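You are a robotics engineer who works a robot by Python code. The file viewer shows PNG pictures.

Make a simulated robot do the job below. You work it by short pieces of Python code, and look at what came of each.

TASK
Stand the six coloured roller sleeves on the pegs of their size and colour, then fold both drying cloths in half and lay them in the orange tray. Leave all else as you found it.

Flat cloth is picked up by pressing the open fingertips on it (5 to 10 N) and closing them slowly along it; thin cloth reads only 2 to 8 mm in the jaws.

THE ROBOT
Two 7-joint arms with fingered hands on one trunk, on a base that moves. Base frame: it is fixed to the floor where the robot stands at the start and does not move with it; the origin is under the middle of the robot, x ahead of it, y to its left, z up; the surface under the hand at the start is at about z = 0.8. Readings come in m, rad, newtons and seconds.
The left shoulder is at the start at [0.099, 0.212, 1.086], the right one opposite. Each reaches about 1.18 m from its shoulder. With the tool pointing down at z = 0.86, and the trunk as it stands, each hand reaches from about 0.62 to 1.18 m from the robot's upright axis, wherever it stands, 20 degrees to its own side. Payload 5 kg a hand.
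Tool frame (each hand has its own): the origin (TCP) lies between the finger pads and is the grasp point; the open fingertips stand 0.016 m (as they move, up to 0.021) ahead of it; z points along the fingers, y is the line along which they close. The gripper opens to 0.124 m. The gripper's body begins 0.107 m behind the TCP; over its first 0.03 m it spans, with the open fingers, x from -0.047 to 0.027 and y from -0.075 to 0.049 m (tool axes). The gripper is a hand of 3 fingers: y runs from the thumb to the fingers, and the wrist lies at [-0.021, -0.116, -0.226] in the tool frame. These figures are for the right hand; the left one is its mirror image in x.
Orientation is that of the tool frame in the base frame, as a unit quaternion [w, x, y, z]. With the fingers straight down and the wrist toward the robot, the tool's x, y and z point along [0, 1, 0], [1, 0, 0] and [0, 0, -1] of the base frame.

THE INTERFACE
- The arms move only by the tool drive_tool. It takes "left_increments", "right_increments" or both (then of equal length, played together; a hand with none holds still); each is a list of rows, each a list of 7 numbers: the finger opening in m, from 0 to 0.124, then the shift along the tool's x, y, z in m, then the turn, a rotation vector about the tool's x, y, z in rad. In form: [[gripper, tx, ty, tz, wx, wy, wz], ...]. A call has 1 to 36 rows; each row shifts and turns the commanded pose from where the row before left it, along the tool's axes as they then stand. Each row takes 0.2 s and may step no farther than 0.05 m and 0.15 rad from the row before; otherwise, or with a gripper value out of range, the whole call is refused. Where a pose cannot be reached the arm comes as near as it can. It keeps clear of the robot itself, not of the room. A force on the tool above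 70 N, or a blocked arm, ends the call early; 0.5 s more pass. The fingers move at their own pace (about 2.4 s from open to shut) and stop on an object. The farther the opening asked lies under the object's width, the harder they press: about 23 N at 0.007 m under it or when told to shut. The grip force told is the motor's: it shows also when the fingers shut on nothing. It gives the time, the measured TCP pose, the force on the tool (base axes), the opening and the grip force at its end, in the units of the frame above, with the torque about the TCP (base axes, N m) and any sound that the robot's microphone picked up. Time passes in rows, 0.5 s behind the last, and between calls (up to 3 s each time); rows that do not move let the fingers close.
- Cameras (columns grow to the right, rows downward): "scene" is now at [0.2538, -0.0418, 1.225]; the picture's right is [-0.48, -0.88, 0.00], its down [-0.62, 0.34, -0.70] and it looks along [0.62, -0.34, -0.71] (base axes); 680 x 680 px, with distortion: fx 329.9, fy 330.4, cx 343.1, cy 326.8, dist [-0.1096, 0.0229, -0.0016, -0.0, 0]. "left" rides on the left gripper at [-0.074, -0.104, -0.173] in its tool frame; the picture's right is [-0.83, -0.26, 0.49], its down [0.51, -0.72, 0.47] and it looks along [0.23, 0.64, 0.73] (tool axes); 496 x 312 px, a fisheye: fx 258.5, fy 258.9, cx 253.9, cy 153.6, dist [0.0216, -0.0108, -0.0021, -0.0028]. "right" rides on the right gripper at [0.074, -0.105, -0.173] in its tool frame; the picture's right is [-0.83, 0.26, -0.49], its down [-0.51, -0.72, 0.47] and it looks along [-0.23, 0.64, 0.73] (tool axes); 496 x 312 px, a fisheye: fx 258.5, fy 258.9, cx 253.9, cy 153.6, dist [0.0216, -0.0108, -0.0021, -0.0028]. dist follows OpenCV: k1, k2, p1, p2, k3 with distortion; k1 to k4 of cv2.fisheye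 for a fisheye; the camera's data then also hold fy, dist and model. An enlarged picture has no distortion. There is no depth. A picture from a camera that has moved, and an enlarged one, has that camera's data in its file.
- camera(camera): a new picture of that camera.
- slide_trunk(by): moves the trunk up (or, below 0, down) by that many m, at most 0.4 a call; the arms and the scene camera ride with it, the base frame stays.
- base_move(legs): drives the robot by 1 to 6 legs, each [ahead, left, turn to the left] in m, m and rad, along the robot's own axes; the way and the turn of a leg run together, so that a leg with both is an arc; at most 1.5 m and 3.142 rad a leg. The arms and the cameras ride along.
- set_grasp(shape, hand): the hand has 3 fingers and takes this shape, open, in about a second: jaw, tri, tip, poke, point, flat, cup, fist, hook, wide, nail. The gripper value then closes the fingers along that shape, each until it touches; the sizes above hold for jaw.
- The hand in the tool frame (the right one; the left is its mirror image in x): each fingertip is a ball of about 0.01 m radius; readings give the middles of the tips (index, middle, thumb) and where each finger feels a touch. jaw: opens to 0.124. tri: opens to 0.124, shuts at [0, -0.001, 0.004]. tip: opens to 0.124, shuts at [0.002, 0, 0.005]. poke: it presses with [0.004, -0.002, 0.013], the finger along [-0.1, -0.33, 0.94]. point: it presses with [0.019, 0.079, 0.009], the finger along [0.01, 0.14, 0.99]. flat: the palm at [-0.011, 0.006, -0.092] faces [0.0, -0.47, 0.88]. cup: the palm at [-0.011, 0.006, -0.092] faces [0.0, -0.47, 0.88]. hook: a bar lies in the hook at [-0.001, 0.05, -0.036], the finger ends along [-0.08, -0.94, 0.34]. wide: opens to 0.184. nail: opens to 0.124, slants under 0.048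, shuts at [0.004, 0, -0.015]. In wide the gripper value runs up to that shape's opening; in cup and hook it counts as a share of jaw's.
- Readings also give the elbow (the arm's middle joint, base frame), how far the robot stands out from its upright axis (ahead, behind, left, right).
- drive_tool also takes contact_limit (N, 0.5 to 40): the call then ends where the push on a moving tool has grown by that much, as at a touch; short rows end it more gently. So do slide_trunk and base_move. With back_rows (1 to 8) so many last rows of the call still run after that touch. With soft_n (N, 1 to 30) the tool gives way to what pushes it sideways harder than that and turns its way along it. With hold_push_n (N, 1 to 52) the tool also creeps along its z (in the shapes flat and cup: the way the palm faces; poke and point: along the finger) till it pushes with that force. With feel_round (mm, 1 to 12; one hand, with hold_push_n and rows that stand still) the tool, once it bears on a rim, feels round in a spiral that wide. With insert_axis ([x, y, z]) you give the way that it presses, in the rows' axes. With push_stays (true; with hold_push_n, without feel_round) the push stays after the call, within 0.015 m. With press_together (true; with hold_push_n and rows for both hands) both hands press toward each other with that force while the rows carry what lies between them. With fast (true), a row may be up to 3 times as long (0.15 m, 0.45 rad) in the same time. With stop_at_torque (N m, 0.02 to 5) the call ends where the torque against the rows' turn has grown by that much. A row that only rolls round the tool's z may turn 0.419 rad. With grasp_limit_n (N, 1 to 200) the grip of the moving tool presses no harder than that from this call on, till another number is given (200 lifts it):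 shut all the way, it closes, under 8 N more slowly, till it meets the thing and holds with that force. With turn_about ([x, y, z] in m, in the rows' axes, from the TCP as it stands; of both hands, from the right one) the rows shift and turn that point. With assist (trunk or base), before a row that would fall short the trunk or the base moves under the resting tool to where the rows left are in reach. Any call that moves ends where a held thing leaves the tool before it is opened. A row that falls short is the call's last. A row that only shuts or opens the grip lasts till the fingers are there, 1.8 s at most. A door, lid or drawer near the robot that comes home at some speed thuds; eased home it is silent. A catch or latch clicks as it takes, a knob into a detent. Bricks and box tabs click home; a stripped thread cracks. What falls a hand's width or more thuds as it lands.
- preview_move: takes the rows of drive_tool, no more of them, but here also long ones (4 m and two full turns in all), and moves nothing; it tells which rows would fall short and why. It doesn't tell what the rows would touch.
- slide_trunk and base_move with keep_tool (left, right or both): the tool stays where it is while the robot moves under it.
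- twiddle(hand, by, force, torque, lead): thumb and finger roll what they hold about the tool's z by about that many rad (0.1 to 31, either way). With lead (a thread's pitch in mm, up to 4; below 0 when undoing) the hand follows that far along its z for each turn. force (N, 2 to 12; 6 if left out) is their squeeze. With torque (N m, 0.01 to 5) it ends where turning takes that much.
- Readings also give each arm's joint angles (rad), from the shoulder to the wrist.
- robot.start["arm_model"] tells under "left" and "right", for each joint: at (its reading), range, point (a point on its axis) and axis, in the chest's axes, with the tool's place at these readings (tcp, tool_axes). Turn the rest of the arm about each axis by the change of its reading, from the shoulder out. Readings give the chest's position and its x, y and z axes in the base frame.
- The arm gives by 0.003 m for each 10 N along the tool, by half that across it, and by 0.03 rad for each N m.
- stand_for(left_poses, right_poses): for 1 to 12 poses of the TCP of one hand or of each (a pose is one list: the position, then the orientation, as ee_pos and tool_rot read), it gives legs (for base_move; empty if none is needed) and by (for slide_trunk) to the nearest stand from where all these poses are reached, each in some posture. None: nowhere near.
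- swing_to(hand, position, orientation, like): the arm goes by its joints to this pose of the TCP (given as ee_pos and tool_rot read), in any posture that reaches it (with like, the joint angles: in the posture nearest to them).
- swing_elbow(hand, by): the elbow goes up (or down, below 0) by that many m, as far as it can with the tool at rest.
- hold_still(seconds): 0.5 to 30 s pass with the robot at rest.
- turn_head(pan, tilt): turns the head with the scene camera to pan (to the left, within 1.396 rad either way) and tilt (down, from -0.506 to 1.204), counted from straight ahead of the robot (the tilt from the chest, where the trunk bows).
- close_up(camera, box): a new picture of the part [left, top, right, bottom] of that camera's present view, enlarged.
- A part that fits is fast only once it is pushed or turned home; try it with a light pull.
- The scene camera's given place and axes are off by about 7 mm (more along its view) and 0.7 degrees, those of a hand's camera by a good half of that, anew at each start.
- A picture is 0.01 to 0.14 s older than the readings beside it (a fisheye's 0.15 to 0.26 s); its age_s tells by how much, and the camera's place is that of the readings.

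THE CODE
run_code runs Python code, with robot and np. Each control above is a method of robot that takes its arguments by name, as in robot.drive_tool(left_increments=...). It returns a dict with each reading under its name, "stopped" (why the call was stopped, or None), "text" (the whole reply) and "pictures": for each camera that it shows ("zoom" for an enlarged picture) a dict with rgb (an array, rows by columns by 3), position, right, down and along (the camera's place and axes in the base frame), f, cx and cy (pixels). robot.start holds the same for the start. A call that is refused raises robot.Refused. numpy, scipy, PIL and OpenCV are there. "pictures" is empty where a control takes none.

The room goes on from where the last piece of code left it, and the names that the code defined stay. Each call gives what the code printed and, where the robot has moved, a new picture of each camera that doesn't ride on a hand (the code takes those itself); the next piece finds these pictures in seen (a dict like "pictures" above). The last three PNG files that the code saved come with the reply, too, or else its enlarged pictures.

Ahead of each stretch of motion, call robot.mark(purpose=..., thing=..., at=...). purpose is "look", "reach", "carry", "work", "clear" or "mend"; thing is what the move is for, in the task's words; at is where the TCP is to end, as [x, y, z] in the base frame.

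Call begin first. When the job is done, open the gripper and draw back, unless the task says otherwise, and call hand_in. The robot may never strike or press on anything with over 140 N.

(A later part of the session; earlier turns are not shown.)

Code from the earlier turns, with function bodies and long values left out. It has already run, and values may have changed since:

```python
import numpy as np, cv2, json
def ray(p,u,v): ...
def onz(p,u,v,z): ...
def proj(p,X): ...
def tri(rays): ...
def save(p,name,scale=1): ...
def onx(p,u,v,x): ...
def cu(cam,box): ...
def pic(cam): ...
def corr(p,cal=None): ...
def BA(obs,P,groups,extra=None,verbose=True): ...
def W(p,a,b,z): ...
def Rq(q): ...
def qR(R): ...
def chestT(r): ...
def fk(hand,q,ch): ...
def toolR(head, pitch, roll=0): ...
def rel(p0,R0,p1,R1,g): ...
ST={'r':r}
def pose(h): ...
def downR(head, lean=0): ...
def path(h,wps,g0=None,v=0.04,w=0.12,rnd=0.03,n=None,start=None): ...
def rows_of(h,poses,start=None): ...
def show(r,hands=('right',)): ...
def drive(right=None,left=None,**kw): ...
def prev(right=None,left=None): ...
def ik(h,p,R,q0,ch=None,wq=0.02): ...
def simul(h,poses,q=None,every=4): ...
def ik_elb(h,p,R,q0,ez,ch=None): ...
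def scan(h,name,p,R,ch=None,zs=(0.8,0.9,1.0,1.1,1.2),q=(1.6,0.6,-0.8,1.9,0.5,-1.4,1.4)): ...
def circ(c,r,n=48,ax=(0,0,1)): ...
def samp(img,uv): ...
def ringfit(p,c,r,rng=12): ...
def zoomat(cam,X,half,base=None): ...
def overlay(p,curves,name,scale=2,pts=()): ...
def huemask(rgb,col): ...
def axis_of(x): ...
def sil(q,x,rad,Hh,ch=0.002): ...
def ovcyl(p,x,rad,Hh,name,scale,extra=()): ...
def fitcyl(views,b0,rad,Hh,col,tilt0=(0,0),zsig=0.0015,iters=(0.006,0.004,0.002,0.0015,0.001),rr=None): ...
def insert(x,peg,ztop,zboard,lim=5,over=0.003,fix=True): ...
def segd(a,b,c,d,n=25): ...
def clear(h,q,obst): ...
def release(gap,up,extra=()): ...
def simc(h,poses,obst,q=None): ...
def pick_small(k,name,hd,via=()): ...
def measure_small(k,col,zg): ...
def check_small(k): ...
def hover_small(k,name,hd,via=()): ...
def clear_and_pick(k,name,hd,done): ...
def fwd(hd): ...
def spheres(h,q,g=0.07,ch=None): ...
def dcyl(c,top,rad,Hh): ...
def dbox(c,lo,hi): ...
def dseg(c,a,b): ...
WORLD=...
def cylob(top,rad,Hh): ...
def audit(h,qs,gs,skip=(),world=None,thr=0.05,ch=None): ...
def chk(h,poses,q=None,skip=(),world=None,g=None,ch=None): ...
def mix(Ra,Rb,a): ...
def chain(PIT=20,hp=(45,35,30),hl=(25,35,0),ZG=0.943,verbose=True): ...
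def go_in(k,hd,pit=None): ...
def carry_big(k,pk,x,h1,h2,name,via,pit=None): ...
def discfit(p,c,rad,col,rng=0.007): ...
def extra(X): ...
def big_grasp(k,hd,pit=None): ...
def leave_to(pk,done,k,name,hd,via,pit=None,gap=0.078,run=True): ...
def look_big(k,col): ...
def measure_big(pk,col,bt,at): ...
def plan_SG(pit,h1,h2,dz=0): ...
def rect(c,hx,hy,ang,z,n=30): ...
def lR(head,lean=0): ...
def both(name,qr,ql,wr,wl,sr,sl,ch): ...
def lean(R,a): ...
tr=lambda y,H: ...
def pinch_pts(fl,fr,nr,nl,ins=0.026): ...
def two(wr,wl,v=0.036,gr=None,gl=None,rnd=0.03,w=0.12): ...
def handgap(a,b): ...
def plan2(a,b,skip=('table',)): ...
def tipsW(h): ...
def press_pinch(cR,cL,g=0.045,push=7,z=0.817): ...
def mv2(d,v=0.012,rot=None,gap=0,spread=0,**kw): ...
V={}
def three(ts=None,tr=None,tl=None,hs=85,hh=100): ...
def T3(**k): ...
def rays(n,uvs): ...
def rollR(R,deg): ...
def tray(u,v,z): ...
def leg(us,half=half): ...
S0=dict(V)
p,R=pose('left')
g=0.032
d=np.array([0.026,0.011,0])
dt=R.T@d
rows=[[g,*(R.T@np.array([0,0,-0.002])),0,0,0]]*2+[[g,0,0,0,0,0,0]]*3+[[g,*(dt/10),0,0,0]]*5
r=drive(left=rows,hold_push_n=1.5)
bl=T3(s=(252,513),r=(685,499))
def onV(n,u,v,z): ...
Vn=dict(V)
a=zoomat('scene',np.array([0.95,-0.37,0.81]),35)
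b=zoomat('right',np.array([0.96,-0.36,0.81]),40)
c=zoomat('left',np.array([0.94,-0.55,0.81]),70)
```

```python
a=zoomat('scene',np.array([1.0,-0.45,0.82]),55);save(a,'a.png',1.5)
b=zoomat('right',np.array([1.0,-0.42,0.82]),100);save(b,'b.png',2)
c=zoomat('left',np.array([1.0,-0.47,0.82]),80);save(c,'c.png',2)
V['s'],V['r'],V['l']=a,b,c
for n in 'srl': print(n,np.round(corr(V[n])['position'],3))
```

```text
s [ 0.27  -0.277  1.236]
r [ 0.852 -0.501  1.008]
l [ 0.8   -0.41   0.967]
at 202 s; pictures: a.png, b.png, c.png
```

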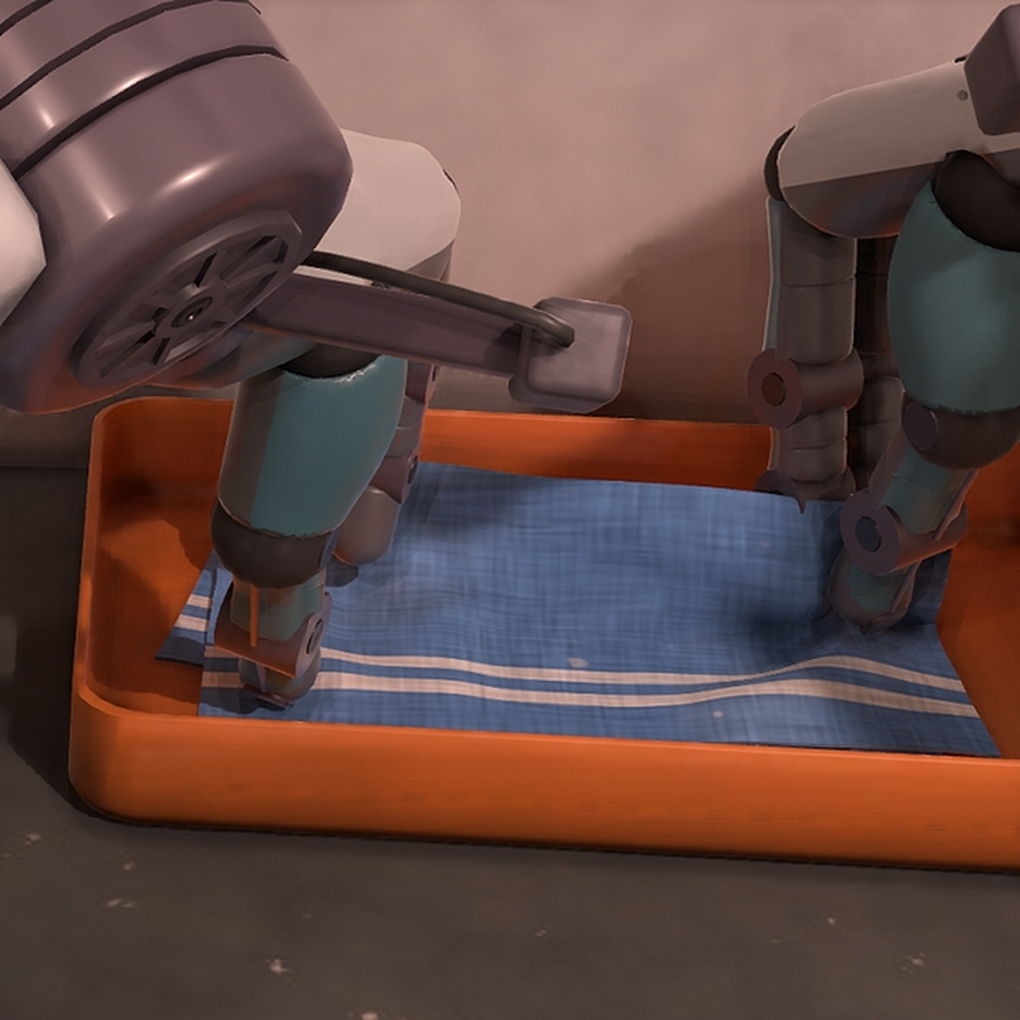

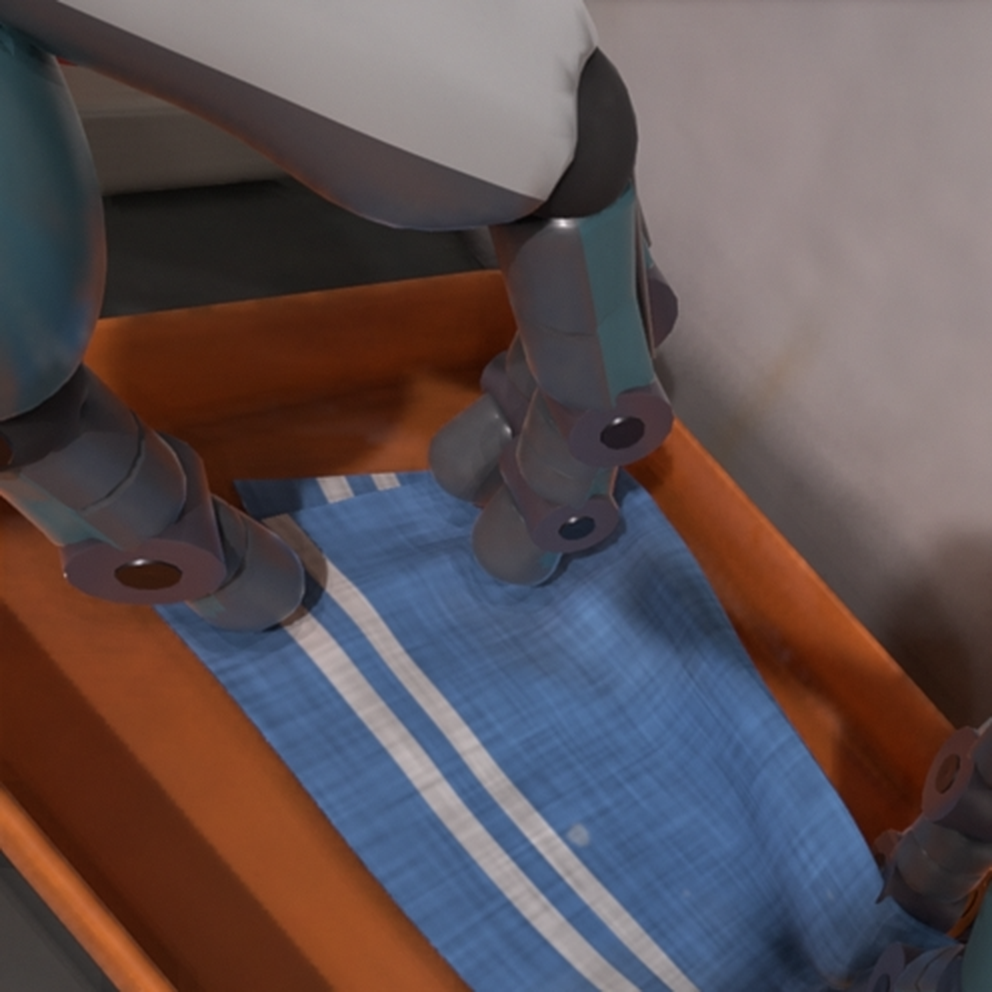

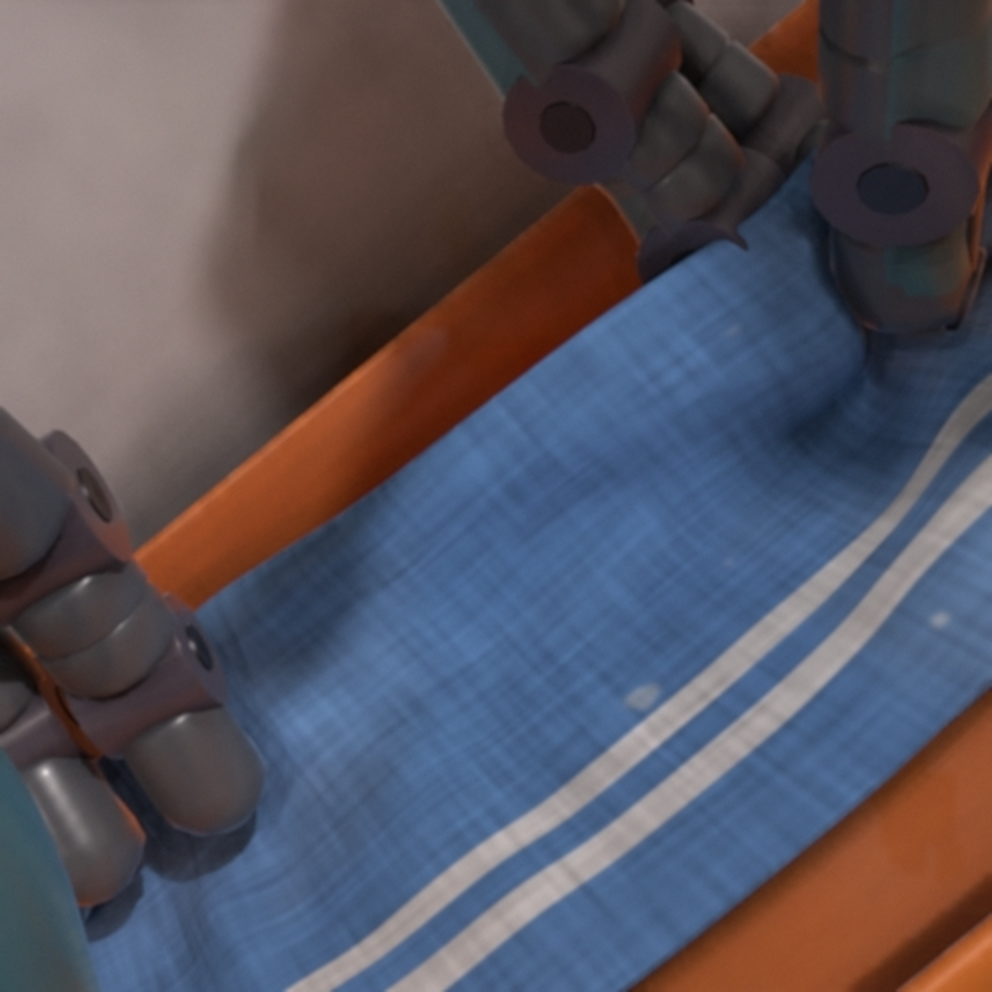

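```python
sil={'s':[(425,462),(470,466),(520,477),(600,482),(680,487),(760,493)],
     'r':[(630,475),(660,510),(690,552),(720,605),(750,660),(790,725),(830,790),(870,860)],
     'l':[(200,608),(260,568),(330,522),(400,470),(480,408),(560,348),(640,288)]}
sc={'s':1.5,'r':2,'l':2}
def rayV(n,u,v): return ray(corr(V[n]),(u+.5)/sc[n]-.5,(v+.5)/sc[n]-.5)
for n in sil:
    print(n)
    for u,v in sil[n]: print('   ',[np.round(onV(n,u,v,z)[:2],3).tolist() for z in (0.81,0.82,0.83)])
print('far rim',[np.round(onV('r',u,v,0.829),3) for u,v in [(680,422),(800,555),(950,720)]],[np.round(onV('s',u,v,0.829),3) for u,v in [(430,410),(760,424),(140,397)]],[np.round(onV('l',u,v,0.829),3) for u,v in [(140,550),(590,186)]])
print('front edge top',[np.round(onV('r',u,v,0.806),3) for u,v in [(160,608),(260,735),(360,860),(460,985)]])
print('left edge top',[np.round(onV('r',u,v,0.808),3) for u,v in [(262,519),(420,480)]],'bottom',[np.round(onV('r',u,v,0.804),3) for u,v in [(234,480),(425,472)]])
```

```text
s
    [[1.055, -0.435], [1.036, -0.432], [1.018, -0.428]]
    [[1.052, -0.448], [1.034, -0.444], [1.016, -0.44]]
    [[1.046, -0.462], [1.028, -0.458], [1.009, -0.453]]
    [[1.043, -0.485], [1.025, -0.48], [1.007, -0.475]]
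    [[1.04, -0.508], [1.022, -0.503], [1.004, -0.497]]
    [[1.037, -0.531], [1.019, -0.525], [1.001, -0.519]]
r
    [[1.041, -0.392], [1.031, -0.398], [1.022, -0.403]]
    [[1.039, -0.406], [1.03, -0.411], [1.02, -0.415]]
    [[1.036, -0.421], [1.027, -0.425], [1.017, -0.429]]
    [[1.03, -0.438], [1.021, -0.442], [1.012, -0.445]]
    [[1.023, -0.456], [1.014, -0.458], [1.005, -0.46]]
    [[1.016, -0.477], [1.008, -0.478], [1.0, -0.479]]
    [[1.01, -0.497], [1.002, -0.497], [0.994, -0.497]]
    [[1.002, -0.517], [0.995, -0.516], [0.987, -0.516]]
l
    [[1.052, -0.428], [1.036, -0.427], [1.02, -0.426]]
    [[1.048, -0.443], [1.032, -0.44], [1.016, -0.438]]
    [[1.043, -0.459], [1.027, -0.456], [1.012, -0.453]]
    [[1.04, -0.476], [1.024, -0.472], [1.009, -0.468]]
    [[1.037, -0.496], [1.022, -0.491], [1.007, -0.485]]
    [[1.033, -0.516], [1.018, -0.509], [1.004, -0.502]]
    [[1.03, -0.535], [1.015, -0.527], [1.001, -0.519]]
far rim [array([ 1.051, -0.395,  0.829]), array([ 1.047, -0.445,  0.829]), array([ 1.042, -0.507,  0.829])] [array([ 1.051, -0.434,  0.829]), array([ 1.043, -0.529,  0.829]), array([ 1.058, -0.35 ,  0.829])] [array([ 1.053, -0.426,  0.829]), array([ 1.04 , -0.541,  0.829])]
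front edge top [array([ 0.924, -0.373,  0.806]), array([ 0.92 , -0.407,  0.806]), array([ 0.916, -0.44 ,  0.806]), array([ 0.912, -0.472,  0.806])]
left edge top [array([ 0.953, -0.364,  0.808]), array([ 0.991, -0.369,  0.808])] bottom [array([ 0.957, -0.349,  0.804]), array([ 0.996, -0.365,  0.804])]
at 202 s; pictures: none, as the robot has not moved
```

```python
print(ST['r']['text'][900:1600]);print([k for k in ST['r']])
print('left rim inner',[np.round(onV('s',u,v,0.829),3) for u,v in [(103,430),(95,560),(84,680)]],[np.round(onV('r',u,v,0.829),3) for u,v in [(100,320),(490,271)]])
def tipsL(g): return np.array([[-0.0088,g/2+0.0105,0.005],[0.0161,g/2+0.0101,0.0054],[0.0004,-g/2-0.0105,0.0037]])
from scipy.optimize import brentq
def dpose(head,roll,g,mid,dz=0.0):
    # pose with thumb and middle tips level (middle dz higher), their midpoint at mid
    t=tipsL(g)
    f=lambda le:(rollR(downR(head,le),roll)@(t[1]-t[2]))[2]-dz
    le=brentq(f,-30,45);R=rollR(downR(head,le),roll)
    return np.array(mid)-R@(t[1]+t[2])/2,R,le
sh=np.array([-0.008,-0.018,0])
mid=np.array([0.953,-0.368,0.826])+sh
pH,RH,le=dpose(7,-24,0.032,mid);print(pH,le,[np.round(pH+RH@t,4) for t in tipsL(0.032)])
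pl_,Rl_=pose('left');pr,Rr_=pose('right')
a,b=two([(pr+sh,Rr_,0)],[(pl_+sh,Rl_,0.032)],v=0.01,gr=0,gl=0.032)
b2=path('left',[(pl_+sh+[0,0,0.01],Rl_,0.032),(pH,RH,0.032)],g0=0.032,v=0.02,w=0.1,rnd=0.008,start=(pl_+sh,Rl_,))
a2=[a[-1]]*len(b2)
print(len(a),len(b2));plan2(a+a2,b+b2)
print([np.round(min((p+R@t)[2] for t in tipsL(0.032)),4) for p,R,g in b2])
```

```text
z of: [1.92, -1.222]
trunk travel left (down, up): [-0.273, 0.29]
robot x, y, heading: [-0.0008, -0.2815, -0.006]
stands out: [1.037, 0.297, 0.419, 0.591]
chest position: [0.081, -0.2814, 1.0971]
chest axes: [[0.8064, -0.0043, -0.5914], [0.0053, 1.0, -0.0001], [0.5913, -0.0031, 0.8064]]
head pan, tilt: [0.0, 0.682]
['stopped', 'text', 'clock', 'left_ee_pos', 'left_tool_rot', 'left_wrist_force', 'left_ft_torque', 'left_finger_gap', 'left_finger_force', 'left_shape', 'left_fingertips', 'left_joint angles', 'left_elbow', 'right_ee_pos', 'right_tool_rot', 'right_wrist_force', 'right_ft_torque', 'right_finger_gap', 'right_finger_force', 'right_shape', 'right_fingertips', 'right_joint angles', 'right_elbow', "left joints allow a turn about the tool's z of", 'trunk travel left (down, up)', 'robot x, y, heading', 'stands out', 'chest position', 'chest axes', 'head pan, tilt', 'pictures']
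left rim inner [array([ 1.038, -0.338,  0.829]), array([ 0.965, -0.332,  0.829]), array([ 0.905, -0.326,  0.829])] [array([ 0.949, -0.324,  0.829]), array([ 1.041, -0.333,  0.829])]
[ 0.9448 -0.3918  0.8335] 8.582737449550462 [array([ 0.9722, -0.3985,  0.8364]), array([ 0.9706, -0.376 ,  0.826 ]), array([ 0.9194, -0.396 ,  0.826 ])]
3 9
  near: {'wall': (0.026, 'mcp', 0)} | joint margin 0.67 j1 | max step 0.02 | q [ 2.3   0.76 -1.8   1.3   1.5  -0.8   0.29] elb [ 0.46 -0.8   1.11]
  near: {} | joint margin 0.69 j2 | max step 0.08 | q [ 1.78  0.31 -1.09  1.47  0.54 -1.15  1.28] elb [0.53 0.04 0.91]
  between hands (0.055, 'cam', 'cam', 5)
every row is in reach
left fingertips at the last pose, as now bent (base frame): [[0.973, -0.398, 0.836], [0.972, -0.376, 0.826], [0.921, -0.397, 0.826]]
right fingertips at the last pose, as now bent (base frame): [[0.97, -0.548, 0.821], [0.974, -0.574, 0.822], [0.958, -0.562, 0.823]]
[np.float64(0.8219), np.float64(0.8276), np.float64(0.8274), np.float64(0.8268), np.float64(0.8263), np.float64(0.8261), np.float64(0.826), np.float64(0.826), np.float64(0.826)]
at 202 s; pictures: scene
```

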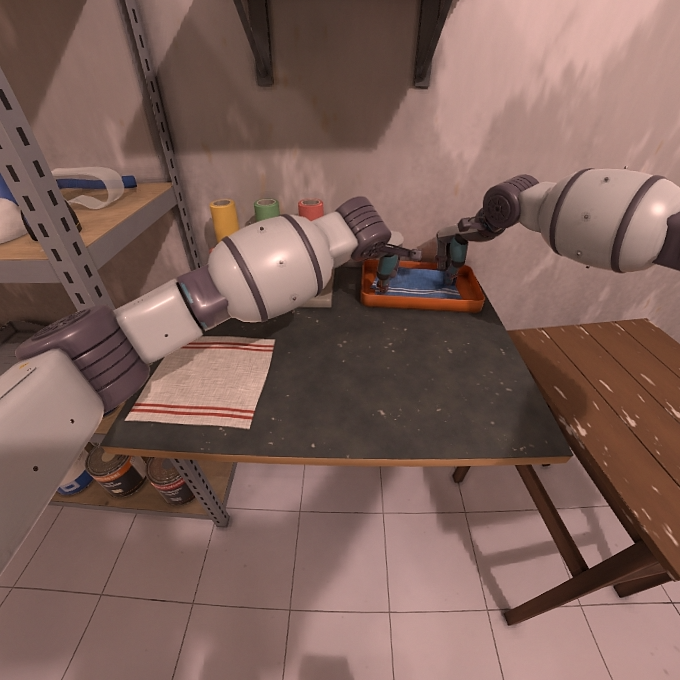

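```python
print(list(WORLD))
sh=np.array([0.0,-0.018,0])
mid=np.array([0.953,-0.368,0.826])+sh
pH,RH,le=dpose(7,-24,0.032,mid)
pl_,Rl_=pose('left');pr,Rr_=pose('right')
a,b=two([(pr+sh,Rr_,0)],[(pl_+sh,Rl_,0.032)],v=0.006,gr=0,gl=0.032)
b2=path('left',[(pl_+sh+[0,0,0.01],Rl_,0.032),(pH,RH,0.032)],g0=0.032,v=0.02,w=0.1,rnd=0.008,start=(pl_+sh,Rl_,))
a2=[a[-1]]*len(b2)
robot.mark(purpose="mend",thing="blue drying cloth",at=np.round(pH,3).tolist())
r=drive(right=rows_of('right',a+a2),left=rows_of('left',b+b2))
print(np.round(tipsW('left'),4))
three(ts=np.array([0.95,-0.40,0.81]),tr=np.array([0.95,-0.385,0.81]),tl=np.array([0.95,-0.42,0.81]),hs=45,hh=60)
```

```text
['table', 'rack', 'wshelf', 'strut1', 'strut2', 'wall', 'table2', 'on_pr', 'on_py', 'on_pg', 'on_PR', 'on_PY', 'on_PG']
t 205.2 stopped: None
right pos [0.9751, -0.5597, 0.8268] rot [0.001, 0.59, 0.807, 0.0] F [0.5, 0.1, -0.1] gap 0.0 grip 22.6 elbow [0.4731, -0.7956, 1.1062] q [2.285, 0.745, -1.785, 1.265, 1.517, -0.805, 0.265]
left pos [0.953, -0.3914, 0.8349] rot [0.203, 0.659, 0.719, -0.085] F [-0.9, -0.9, -0.3] gap 0.0305 grip 0.0 elbow [0.53, 0.0402, 0.906] q [1.778, 0.302, -1.075, 1.442, 0.555, -1.141, 1.257]
   left joints allow a turn about the tool's z of : [2.269, -2.094]
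   right joints allow a turn about the tool's z of : [2.269, -1.222]
[[ 0.9805 -0.3983  0.8378]
 [ 0.9789 -0.3757  0.8273]
 [ 0.9275 -0.3956  0.8275]]
at 206 s; pictures: scene, a.png, b.png, c.png
```

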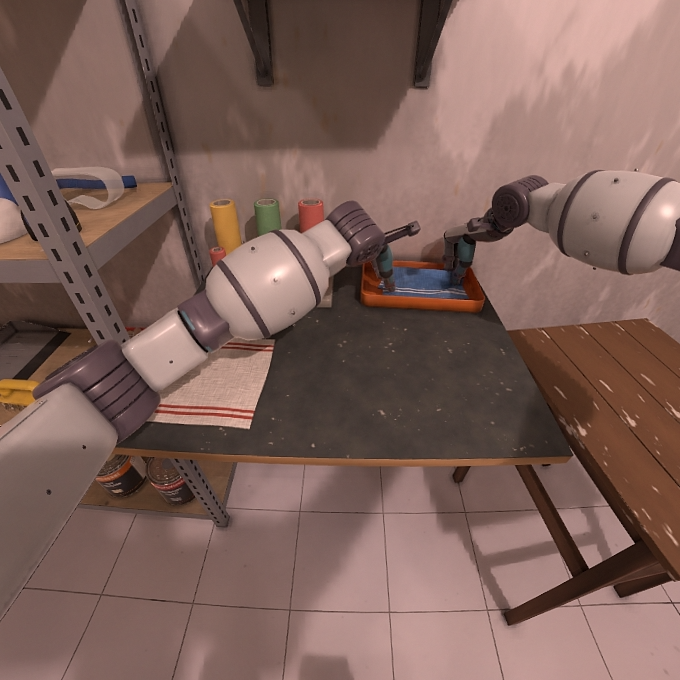

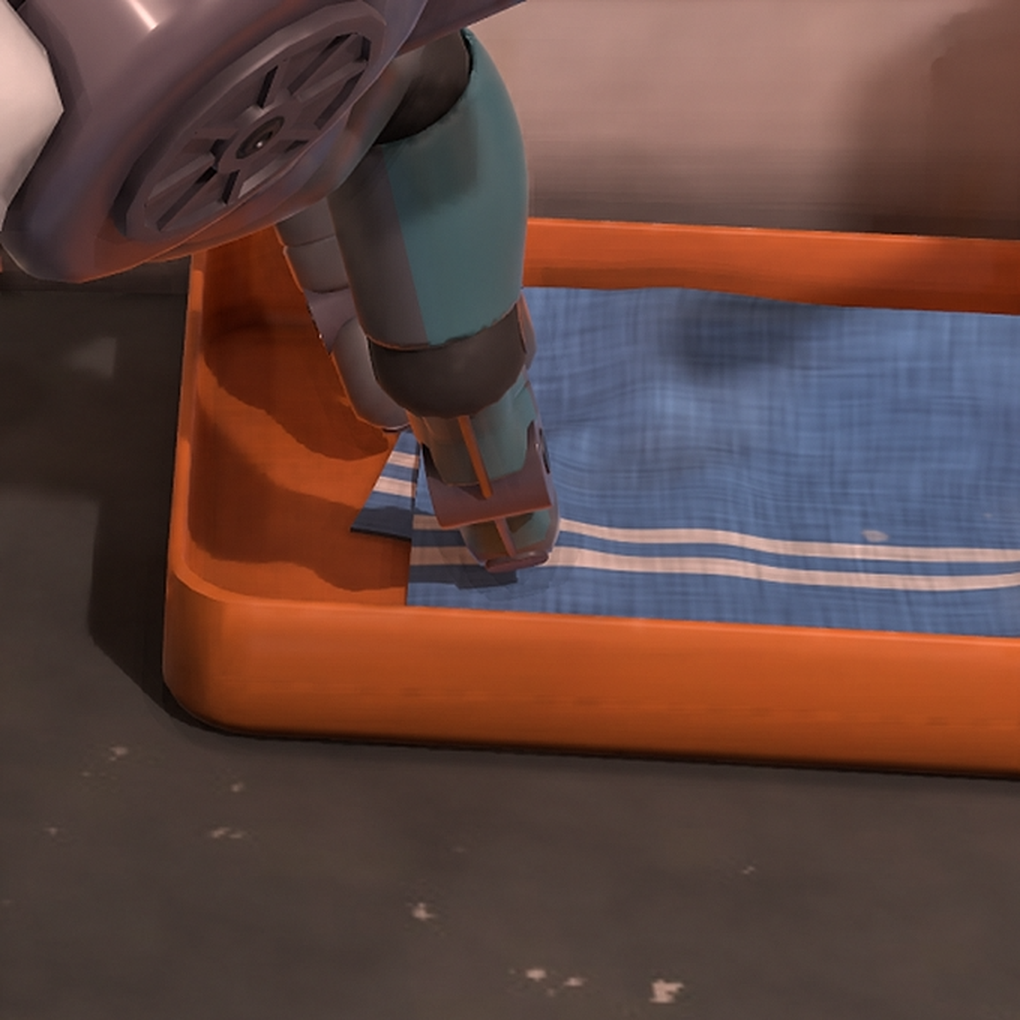

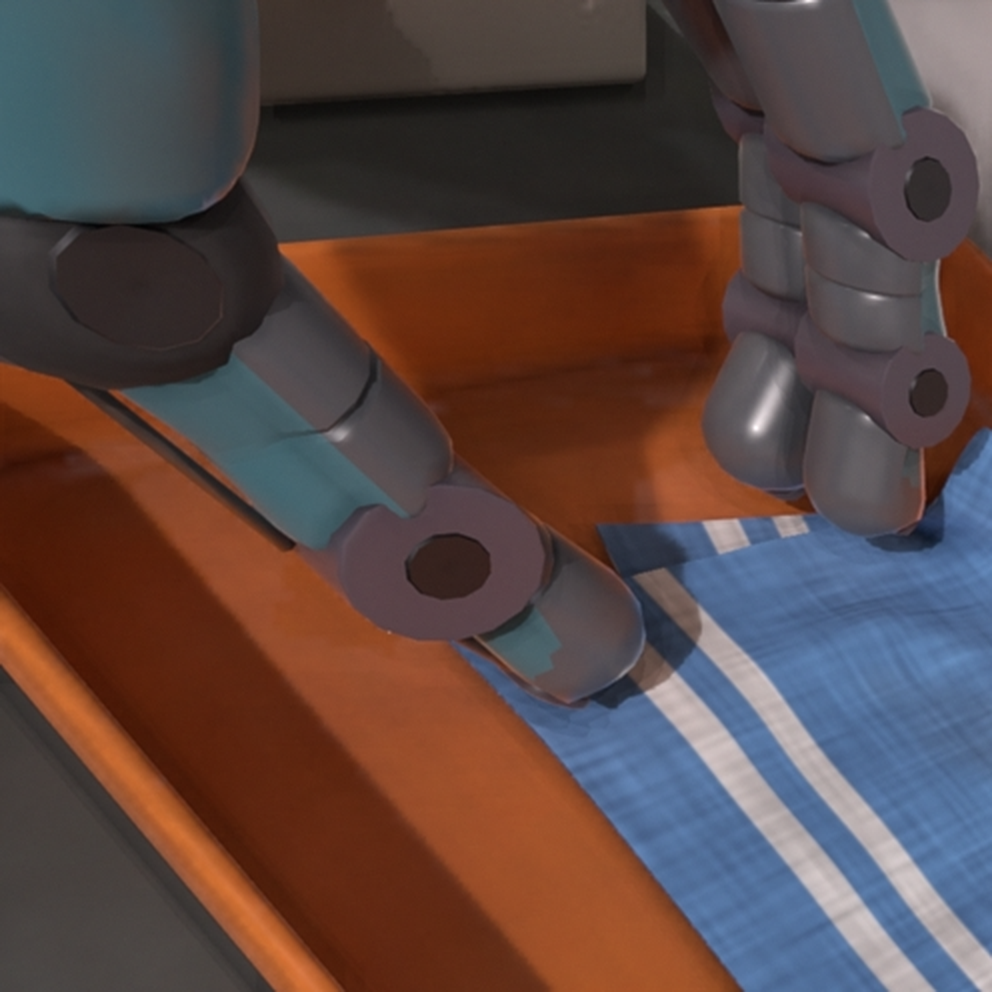

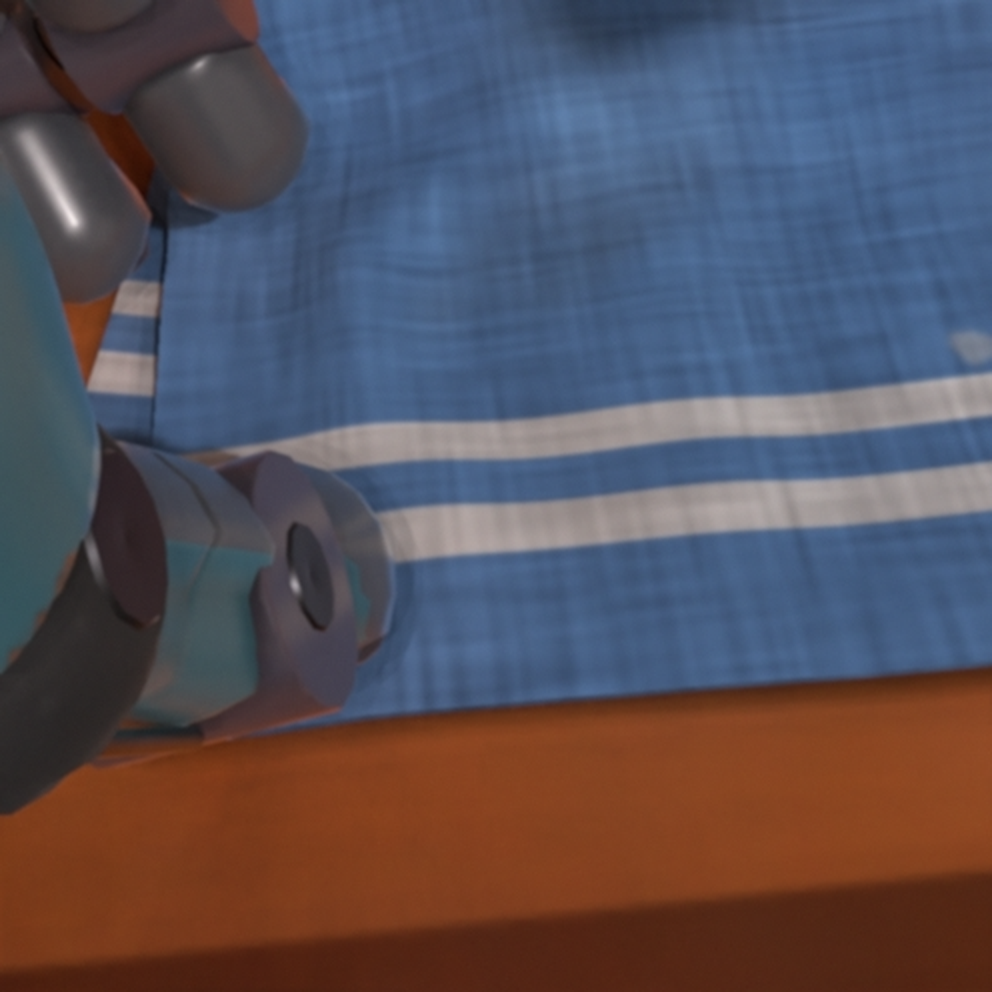

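```python
print('bl corner',T3(s=(351,529),r=(598,524)))
print('bottom edge: stripe1 near',T3(s=(373,492),r=(701,521),l=(88,390)),'stripe2 far',T3(s=(394,452),r=(801,514),l=(124,281)))
print('top left edge',T3(s=(414,514),r=(665,567)), [np.round(onV('l',u,v,z),4) for u,v,z in[(153,440,0.809),(160,300,0.81),(166,220,0.812)]],[np.round(onV('r',u,v,z),4) for u,v,z in[(625,577,0.808),(750,545,0.81),(830,528,0.81)]])
print('top front edge',[np.round(onV('r',u,v,0.806),4) for u,v in[(455,645),(560,760),(735,985)]],[np.round(onV('l',u,v,0.806),4) for u,v in[(340,722),(700,692)]])
print('middle tip centre seen',T3(r=(755,432),l=(85,235),s=(385,392)),'index',T3(r=(865,478),l=(235,140)))
print(np.round(tipsW('left'),4))
```

```text
bl corner (array([ 0.9586, -0.3672,  0.8022]), array([0.2, 0.2]))
bottom edge: stripe1 near (array([ 0.9742, -0.3737,  0.8023]), array([0.4, 0.4, 0.7])) stripe2 far (array([ 0.9906, -0.3798,  0.8027]), array([0.3, 0.3, 0.5]))
top left edge (array([ 0.9606, -0.3812,  0.8046]), array([0.1, 0.1])) [array([ 0.9609, -0.3826,  0.809 ]), array([ 0.9809, -0.3855,  0.81  ]), array([ 0.9922, -0.3877,  0.812 ])] [array([ 0.952 , -0.3828,  0.808 ]), array([ 0.9729, -0.3869,  0.81  ]), array([ 0.988 , -0.3895,  0.81  ])]
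top front edge [array([ 0.9243, -0.3823,  0.806 ]), array([ 0.9227, -0.4075,  0.806 ]), array([ 0.9164, -0.4538,  0.806 ])] [array([ 0.9233, -0.3991,  0.806 ]), array([ 0.9188, -0.4373,  0.806 ])]
middle tip centre seen (array([ 0.9823, -0.3765,  0.8233]), array([1. , 2. , 1.3])) index (array([ 0.9837, -0.3993,  0.8344]), array([0.3, 0.3]))
[[ 0.9805 -0.3983  0.8378]
 [ 0.9789 -0.3757  0.8273]
 [ 0.9275 -0.3956  0.8275]]
at 206 s; pictures: none, as the robot has not moved
```

```python
g=0.027
p0,R0,le=dpose(7,-24,g,[0,0,0]);tm=p0+R0@tipsL(g)[1]
mid=np.array([0.9755,-0.3785,0.8205])-tm
pT,RT,le=dpose(7,-24,g,mid);print([np.round(pT+RT@t,4) for t in tipsL(g)])
b=path('left',[(pT,RT,g)],g0=g,n=3)
r=drive(left=rows_of('left',b))
print(np.round(tipsW('left'),4))
r=drive(left=[[g,0,0,0,0,0,0]]*6,hold_push_n=2.5)
print(np.round(tipsW('left'),4),{k:v for k,v in r.items() if 'touch' in k})
three(ts=np.array([0.95,-0.40,0.81]),tr=np.array([0.95,-0.385,0.81]),tl=np.array([0.95,-0.41,0.81]),hs=45,hh=60)
```

```text
[array([ 0.9769, -0.4011,  0.8309]), array([ 0.9755, -0.3785,  0.8205]), array([ 0.9293, -0.3979,  0.8205])]
t 209.4 stopped: None
left pos [0.9529, -0.393, 0.8253] rot [0.21, 0.656, 0.721, -0.077] F [-0.2, 0.6, -0.6] gap 0.0267 grip 0.0 elbow [0.5286, 0.041, 0.9013] q [1.763, 0.302, -1.082, 1.454, 0.515, -1.136, 1.279]
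   left joints allow a turn about the tool's z of : [2.443, -2.094]
[[ 0.9768 -0.3989  0.8282]
 [ 0.9762 -0.3764  0.8195]
 [ 0.9306 -0.3975  0.8175]]
t 211.1 stopped: None
left pos [0.9529, -0.3963, 0.8255] rot [0.21, 0.656, 0.721, -0.077] F [-0.5, 0.4, 3.0] gap 0.0257 grip 0.0 elbow [0.5298, 0.0368, 0.8981] q [1.763, 0.298, -1.08, 1.449, 0.515, -1.134, 1.278]
   left_mean force : [-0.03, 0.22, 1.6]
   left_touch : [None, None, [0.0083, -0.0257, 0.0166]]
   right_mean force : [-0.17, -0.03, -0.06]
   left joints allow a turn about the tool's z of : [2.443, -2.094]
[[ 0.9768 -0.4022  0.8284]
 [ 0.9762 -0.3797  0.8197]
 [ 0.9306 -0.4008  0.8177]] {'left_touch': [None, None, [0.0083, -0.0257, 0.0166]]}
at 211 s; pictures: scene, a.png, b.png, c.png
```

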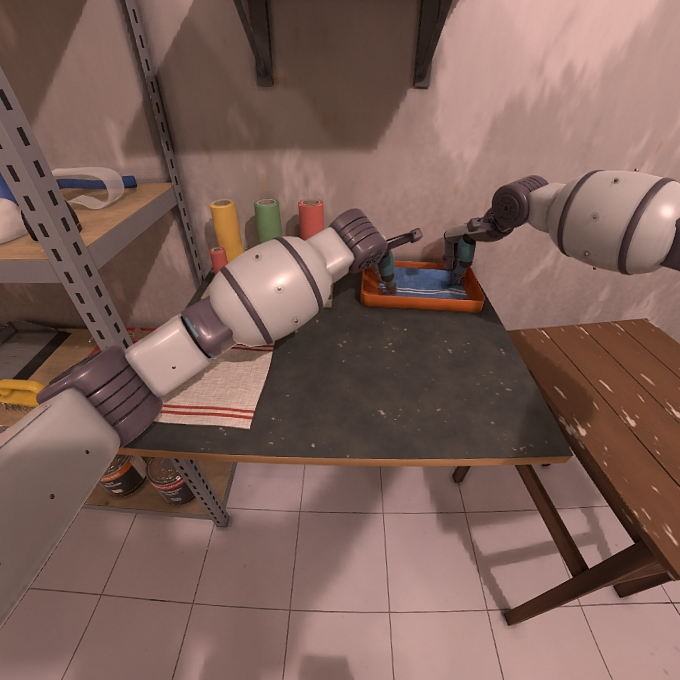

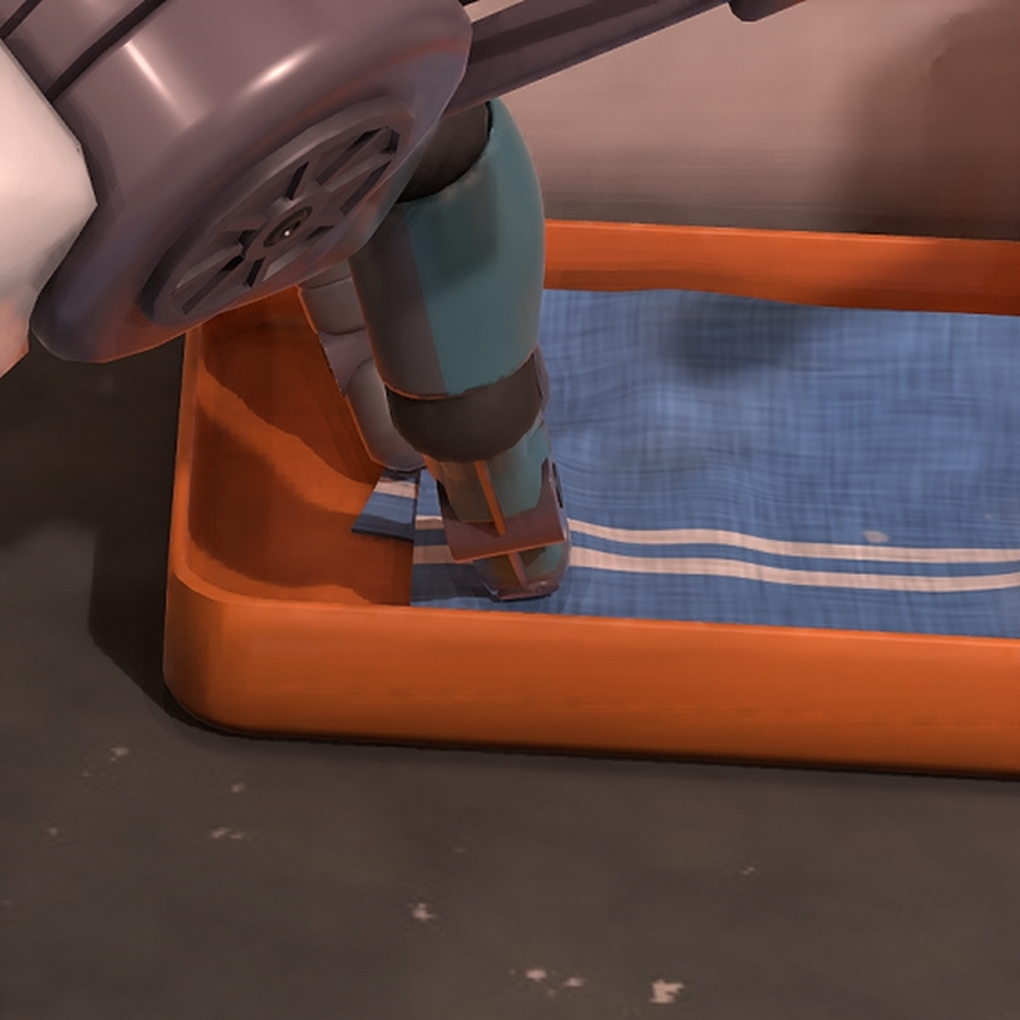

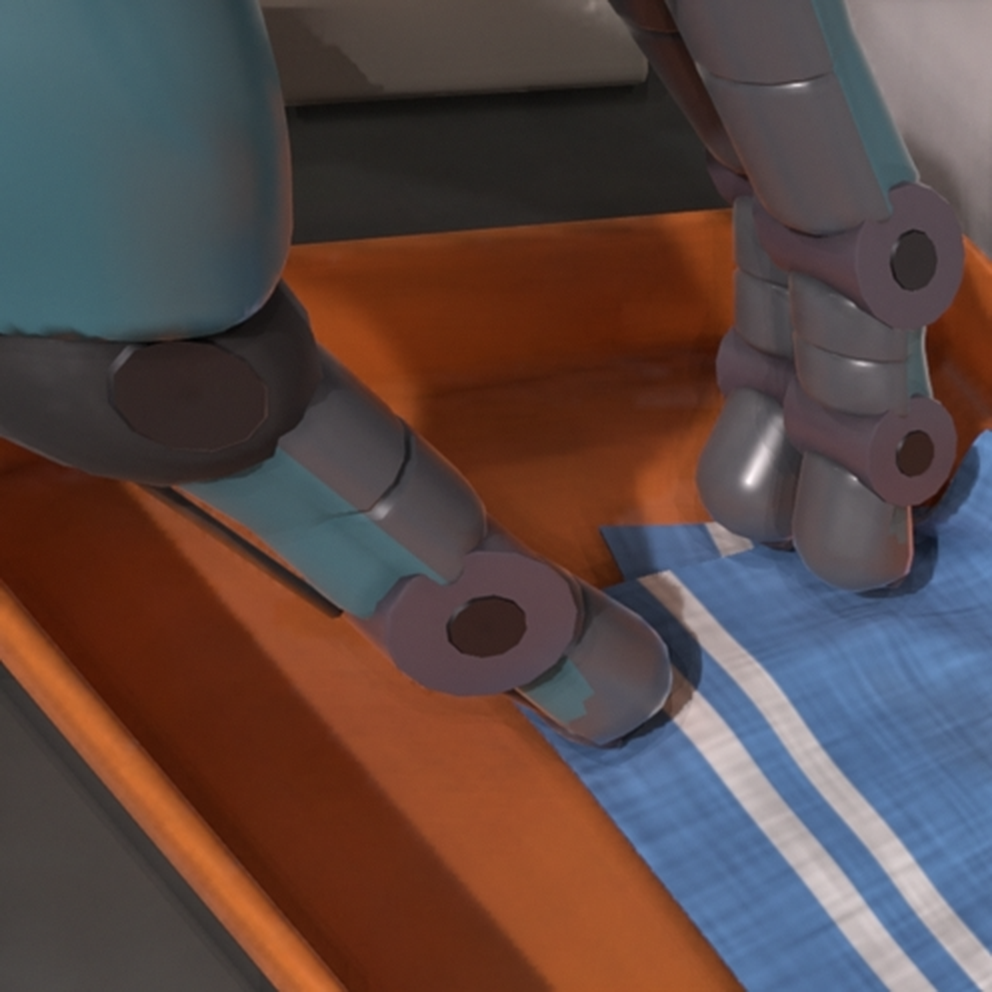

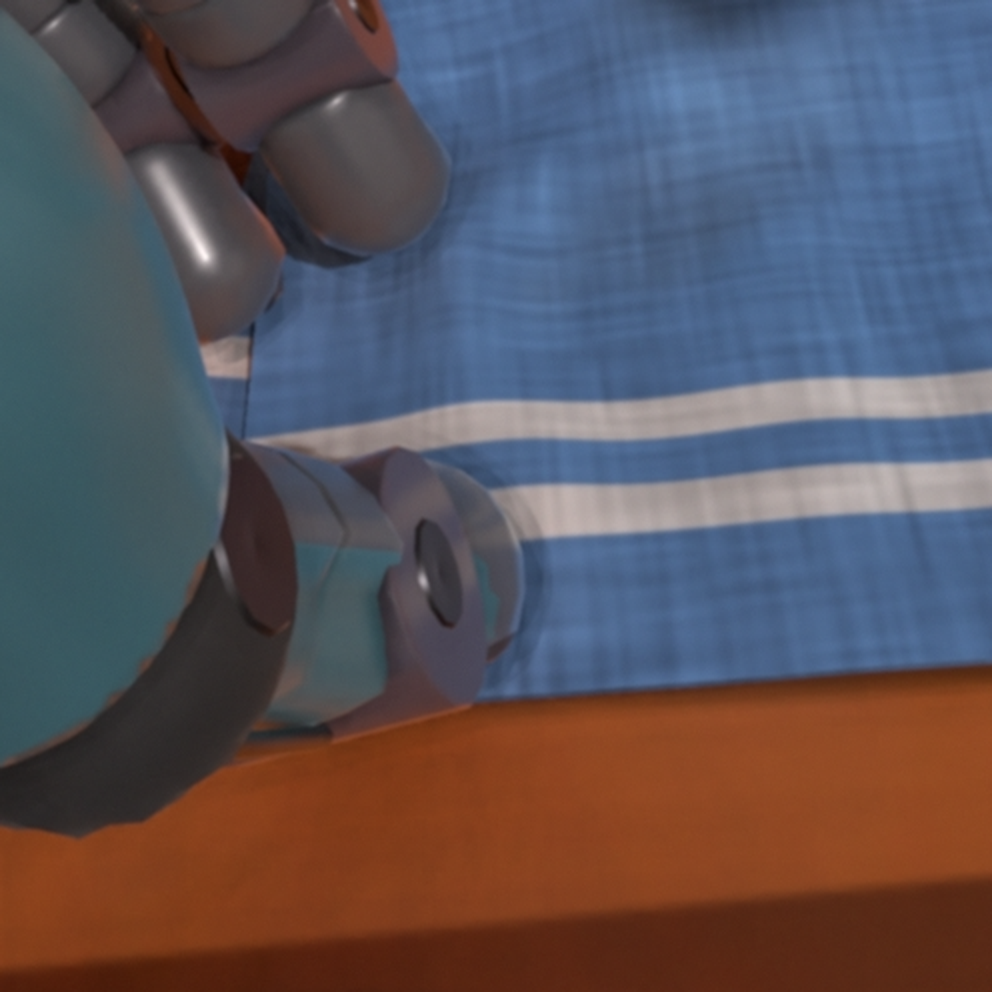

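```python
g=0.027
def at_middle(head,roll,g,tm_,dz):
    p0,R0,le=dpose(head,roll,g,[0,0,0],dz);return np.array(tm_)-R0@tipsL(g)[1],R0
pU,RU=at_middle(6,-24,g,[0.9765,-0.379,0.8235],0.001)
pV,RV=at_middle(4,-24,g,[0.9765,-0.3715,0.8215],-0.002)
pT,RT=at_middle(4,-24,g,[0.9765,-0.3715,0.8163],-0.002)
b=[(pU,RU,g),((pU+pV)/2,mix(RU,RV,0.5),g),(pV,RV,g),((pV+pT)/2,RT,g),(pT,RT,g),(pT,RT,g),(pT,RT,g)]
r=drive(left=rows_of('left',b))
print(np.round(tipsW('left'),4),{k:v for k,v in r.items() if 'touch' in k})
three(ts=np.array([0.95,-0.40,0.81]),tr=np.array([0.95,-0.385,0.81]),tl=np.array([0.95,-0.41,0.81]),hs=45,hh=60)
```

```text
t 215.9 stopped: None
left pos [0.9535, -0.386, 0.8242] rot [0.194, 0.676, 0.704, -0.096] F [0.1, 0.4, 3.3] gap 0.0281 grip 0.1 elbow [0.5264, 0.0488, 0.9059] q [1.77, 0.318, -1.066, 1.429, 0.616, -1.107, 1.182]
   left_mean force : [0.21, -0.02, 2.46]
   left_touch : [None, None, [0.0077, -0.0255, 0.0161]]
   right_mean force : [0.23, 0.19, -0.06]
   left joints allow a turn about the tool's z of : [2.094, -2.094]
[[ 0.9771 -0.3934  0.8262]
 [ 0.9776 -0.3709  0.8175]
 [ 0.9299 -0.3891  0.8182]] {'left_touch': [None, None, [0.0077, -0.0255, 0.0161]]}
at 216 s; pictures: scene, a.png, b.png, c.png
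```

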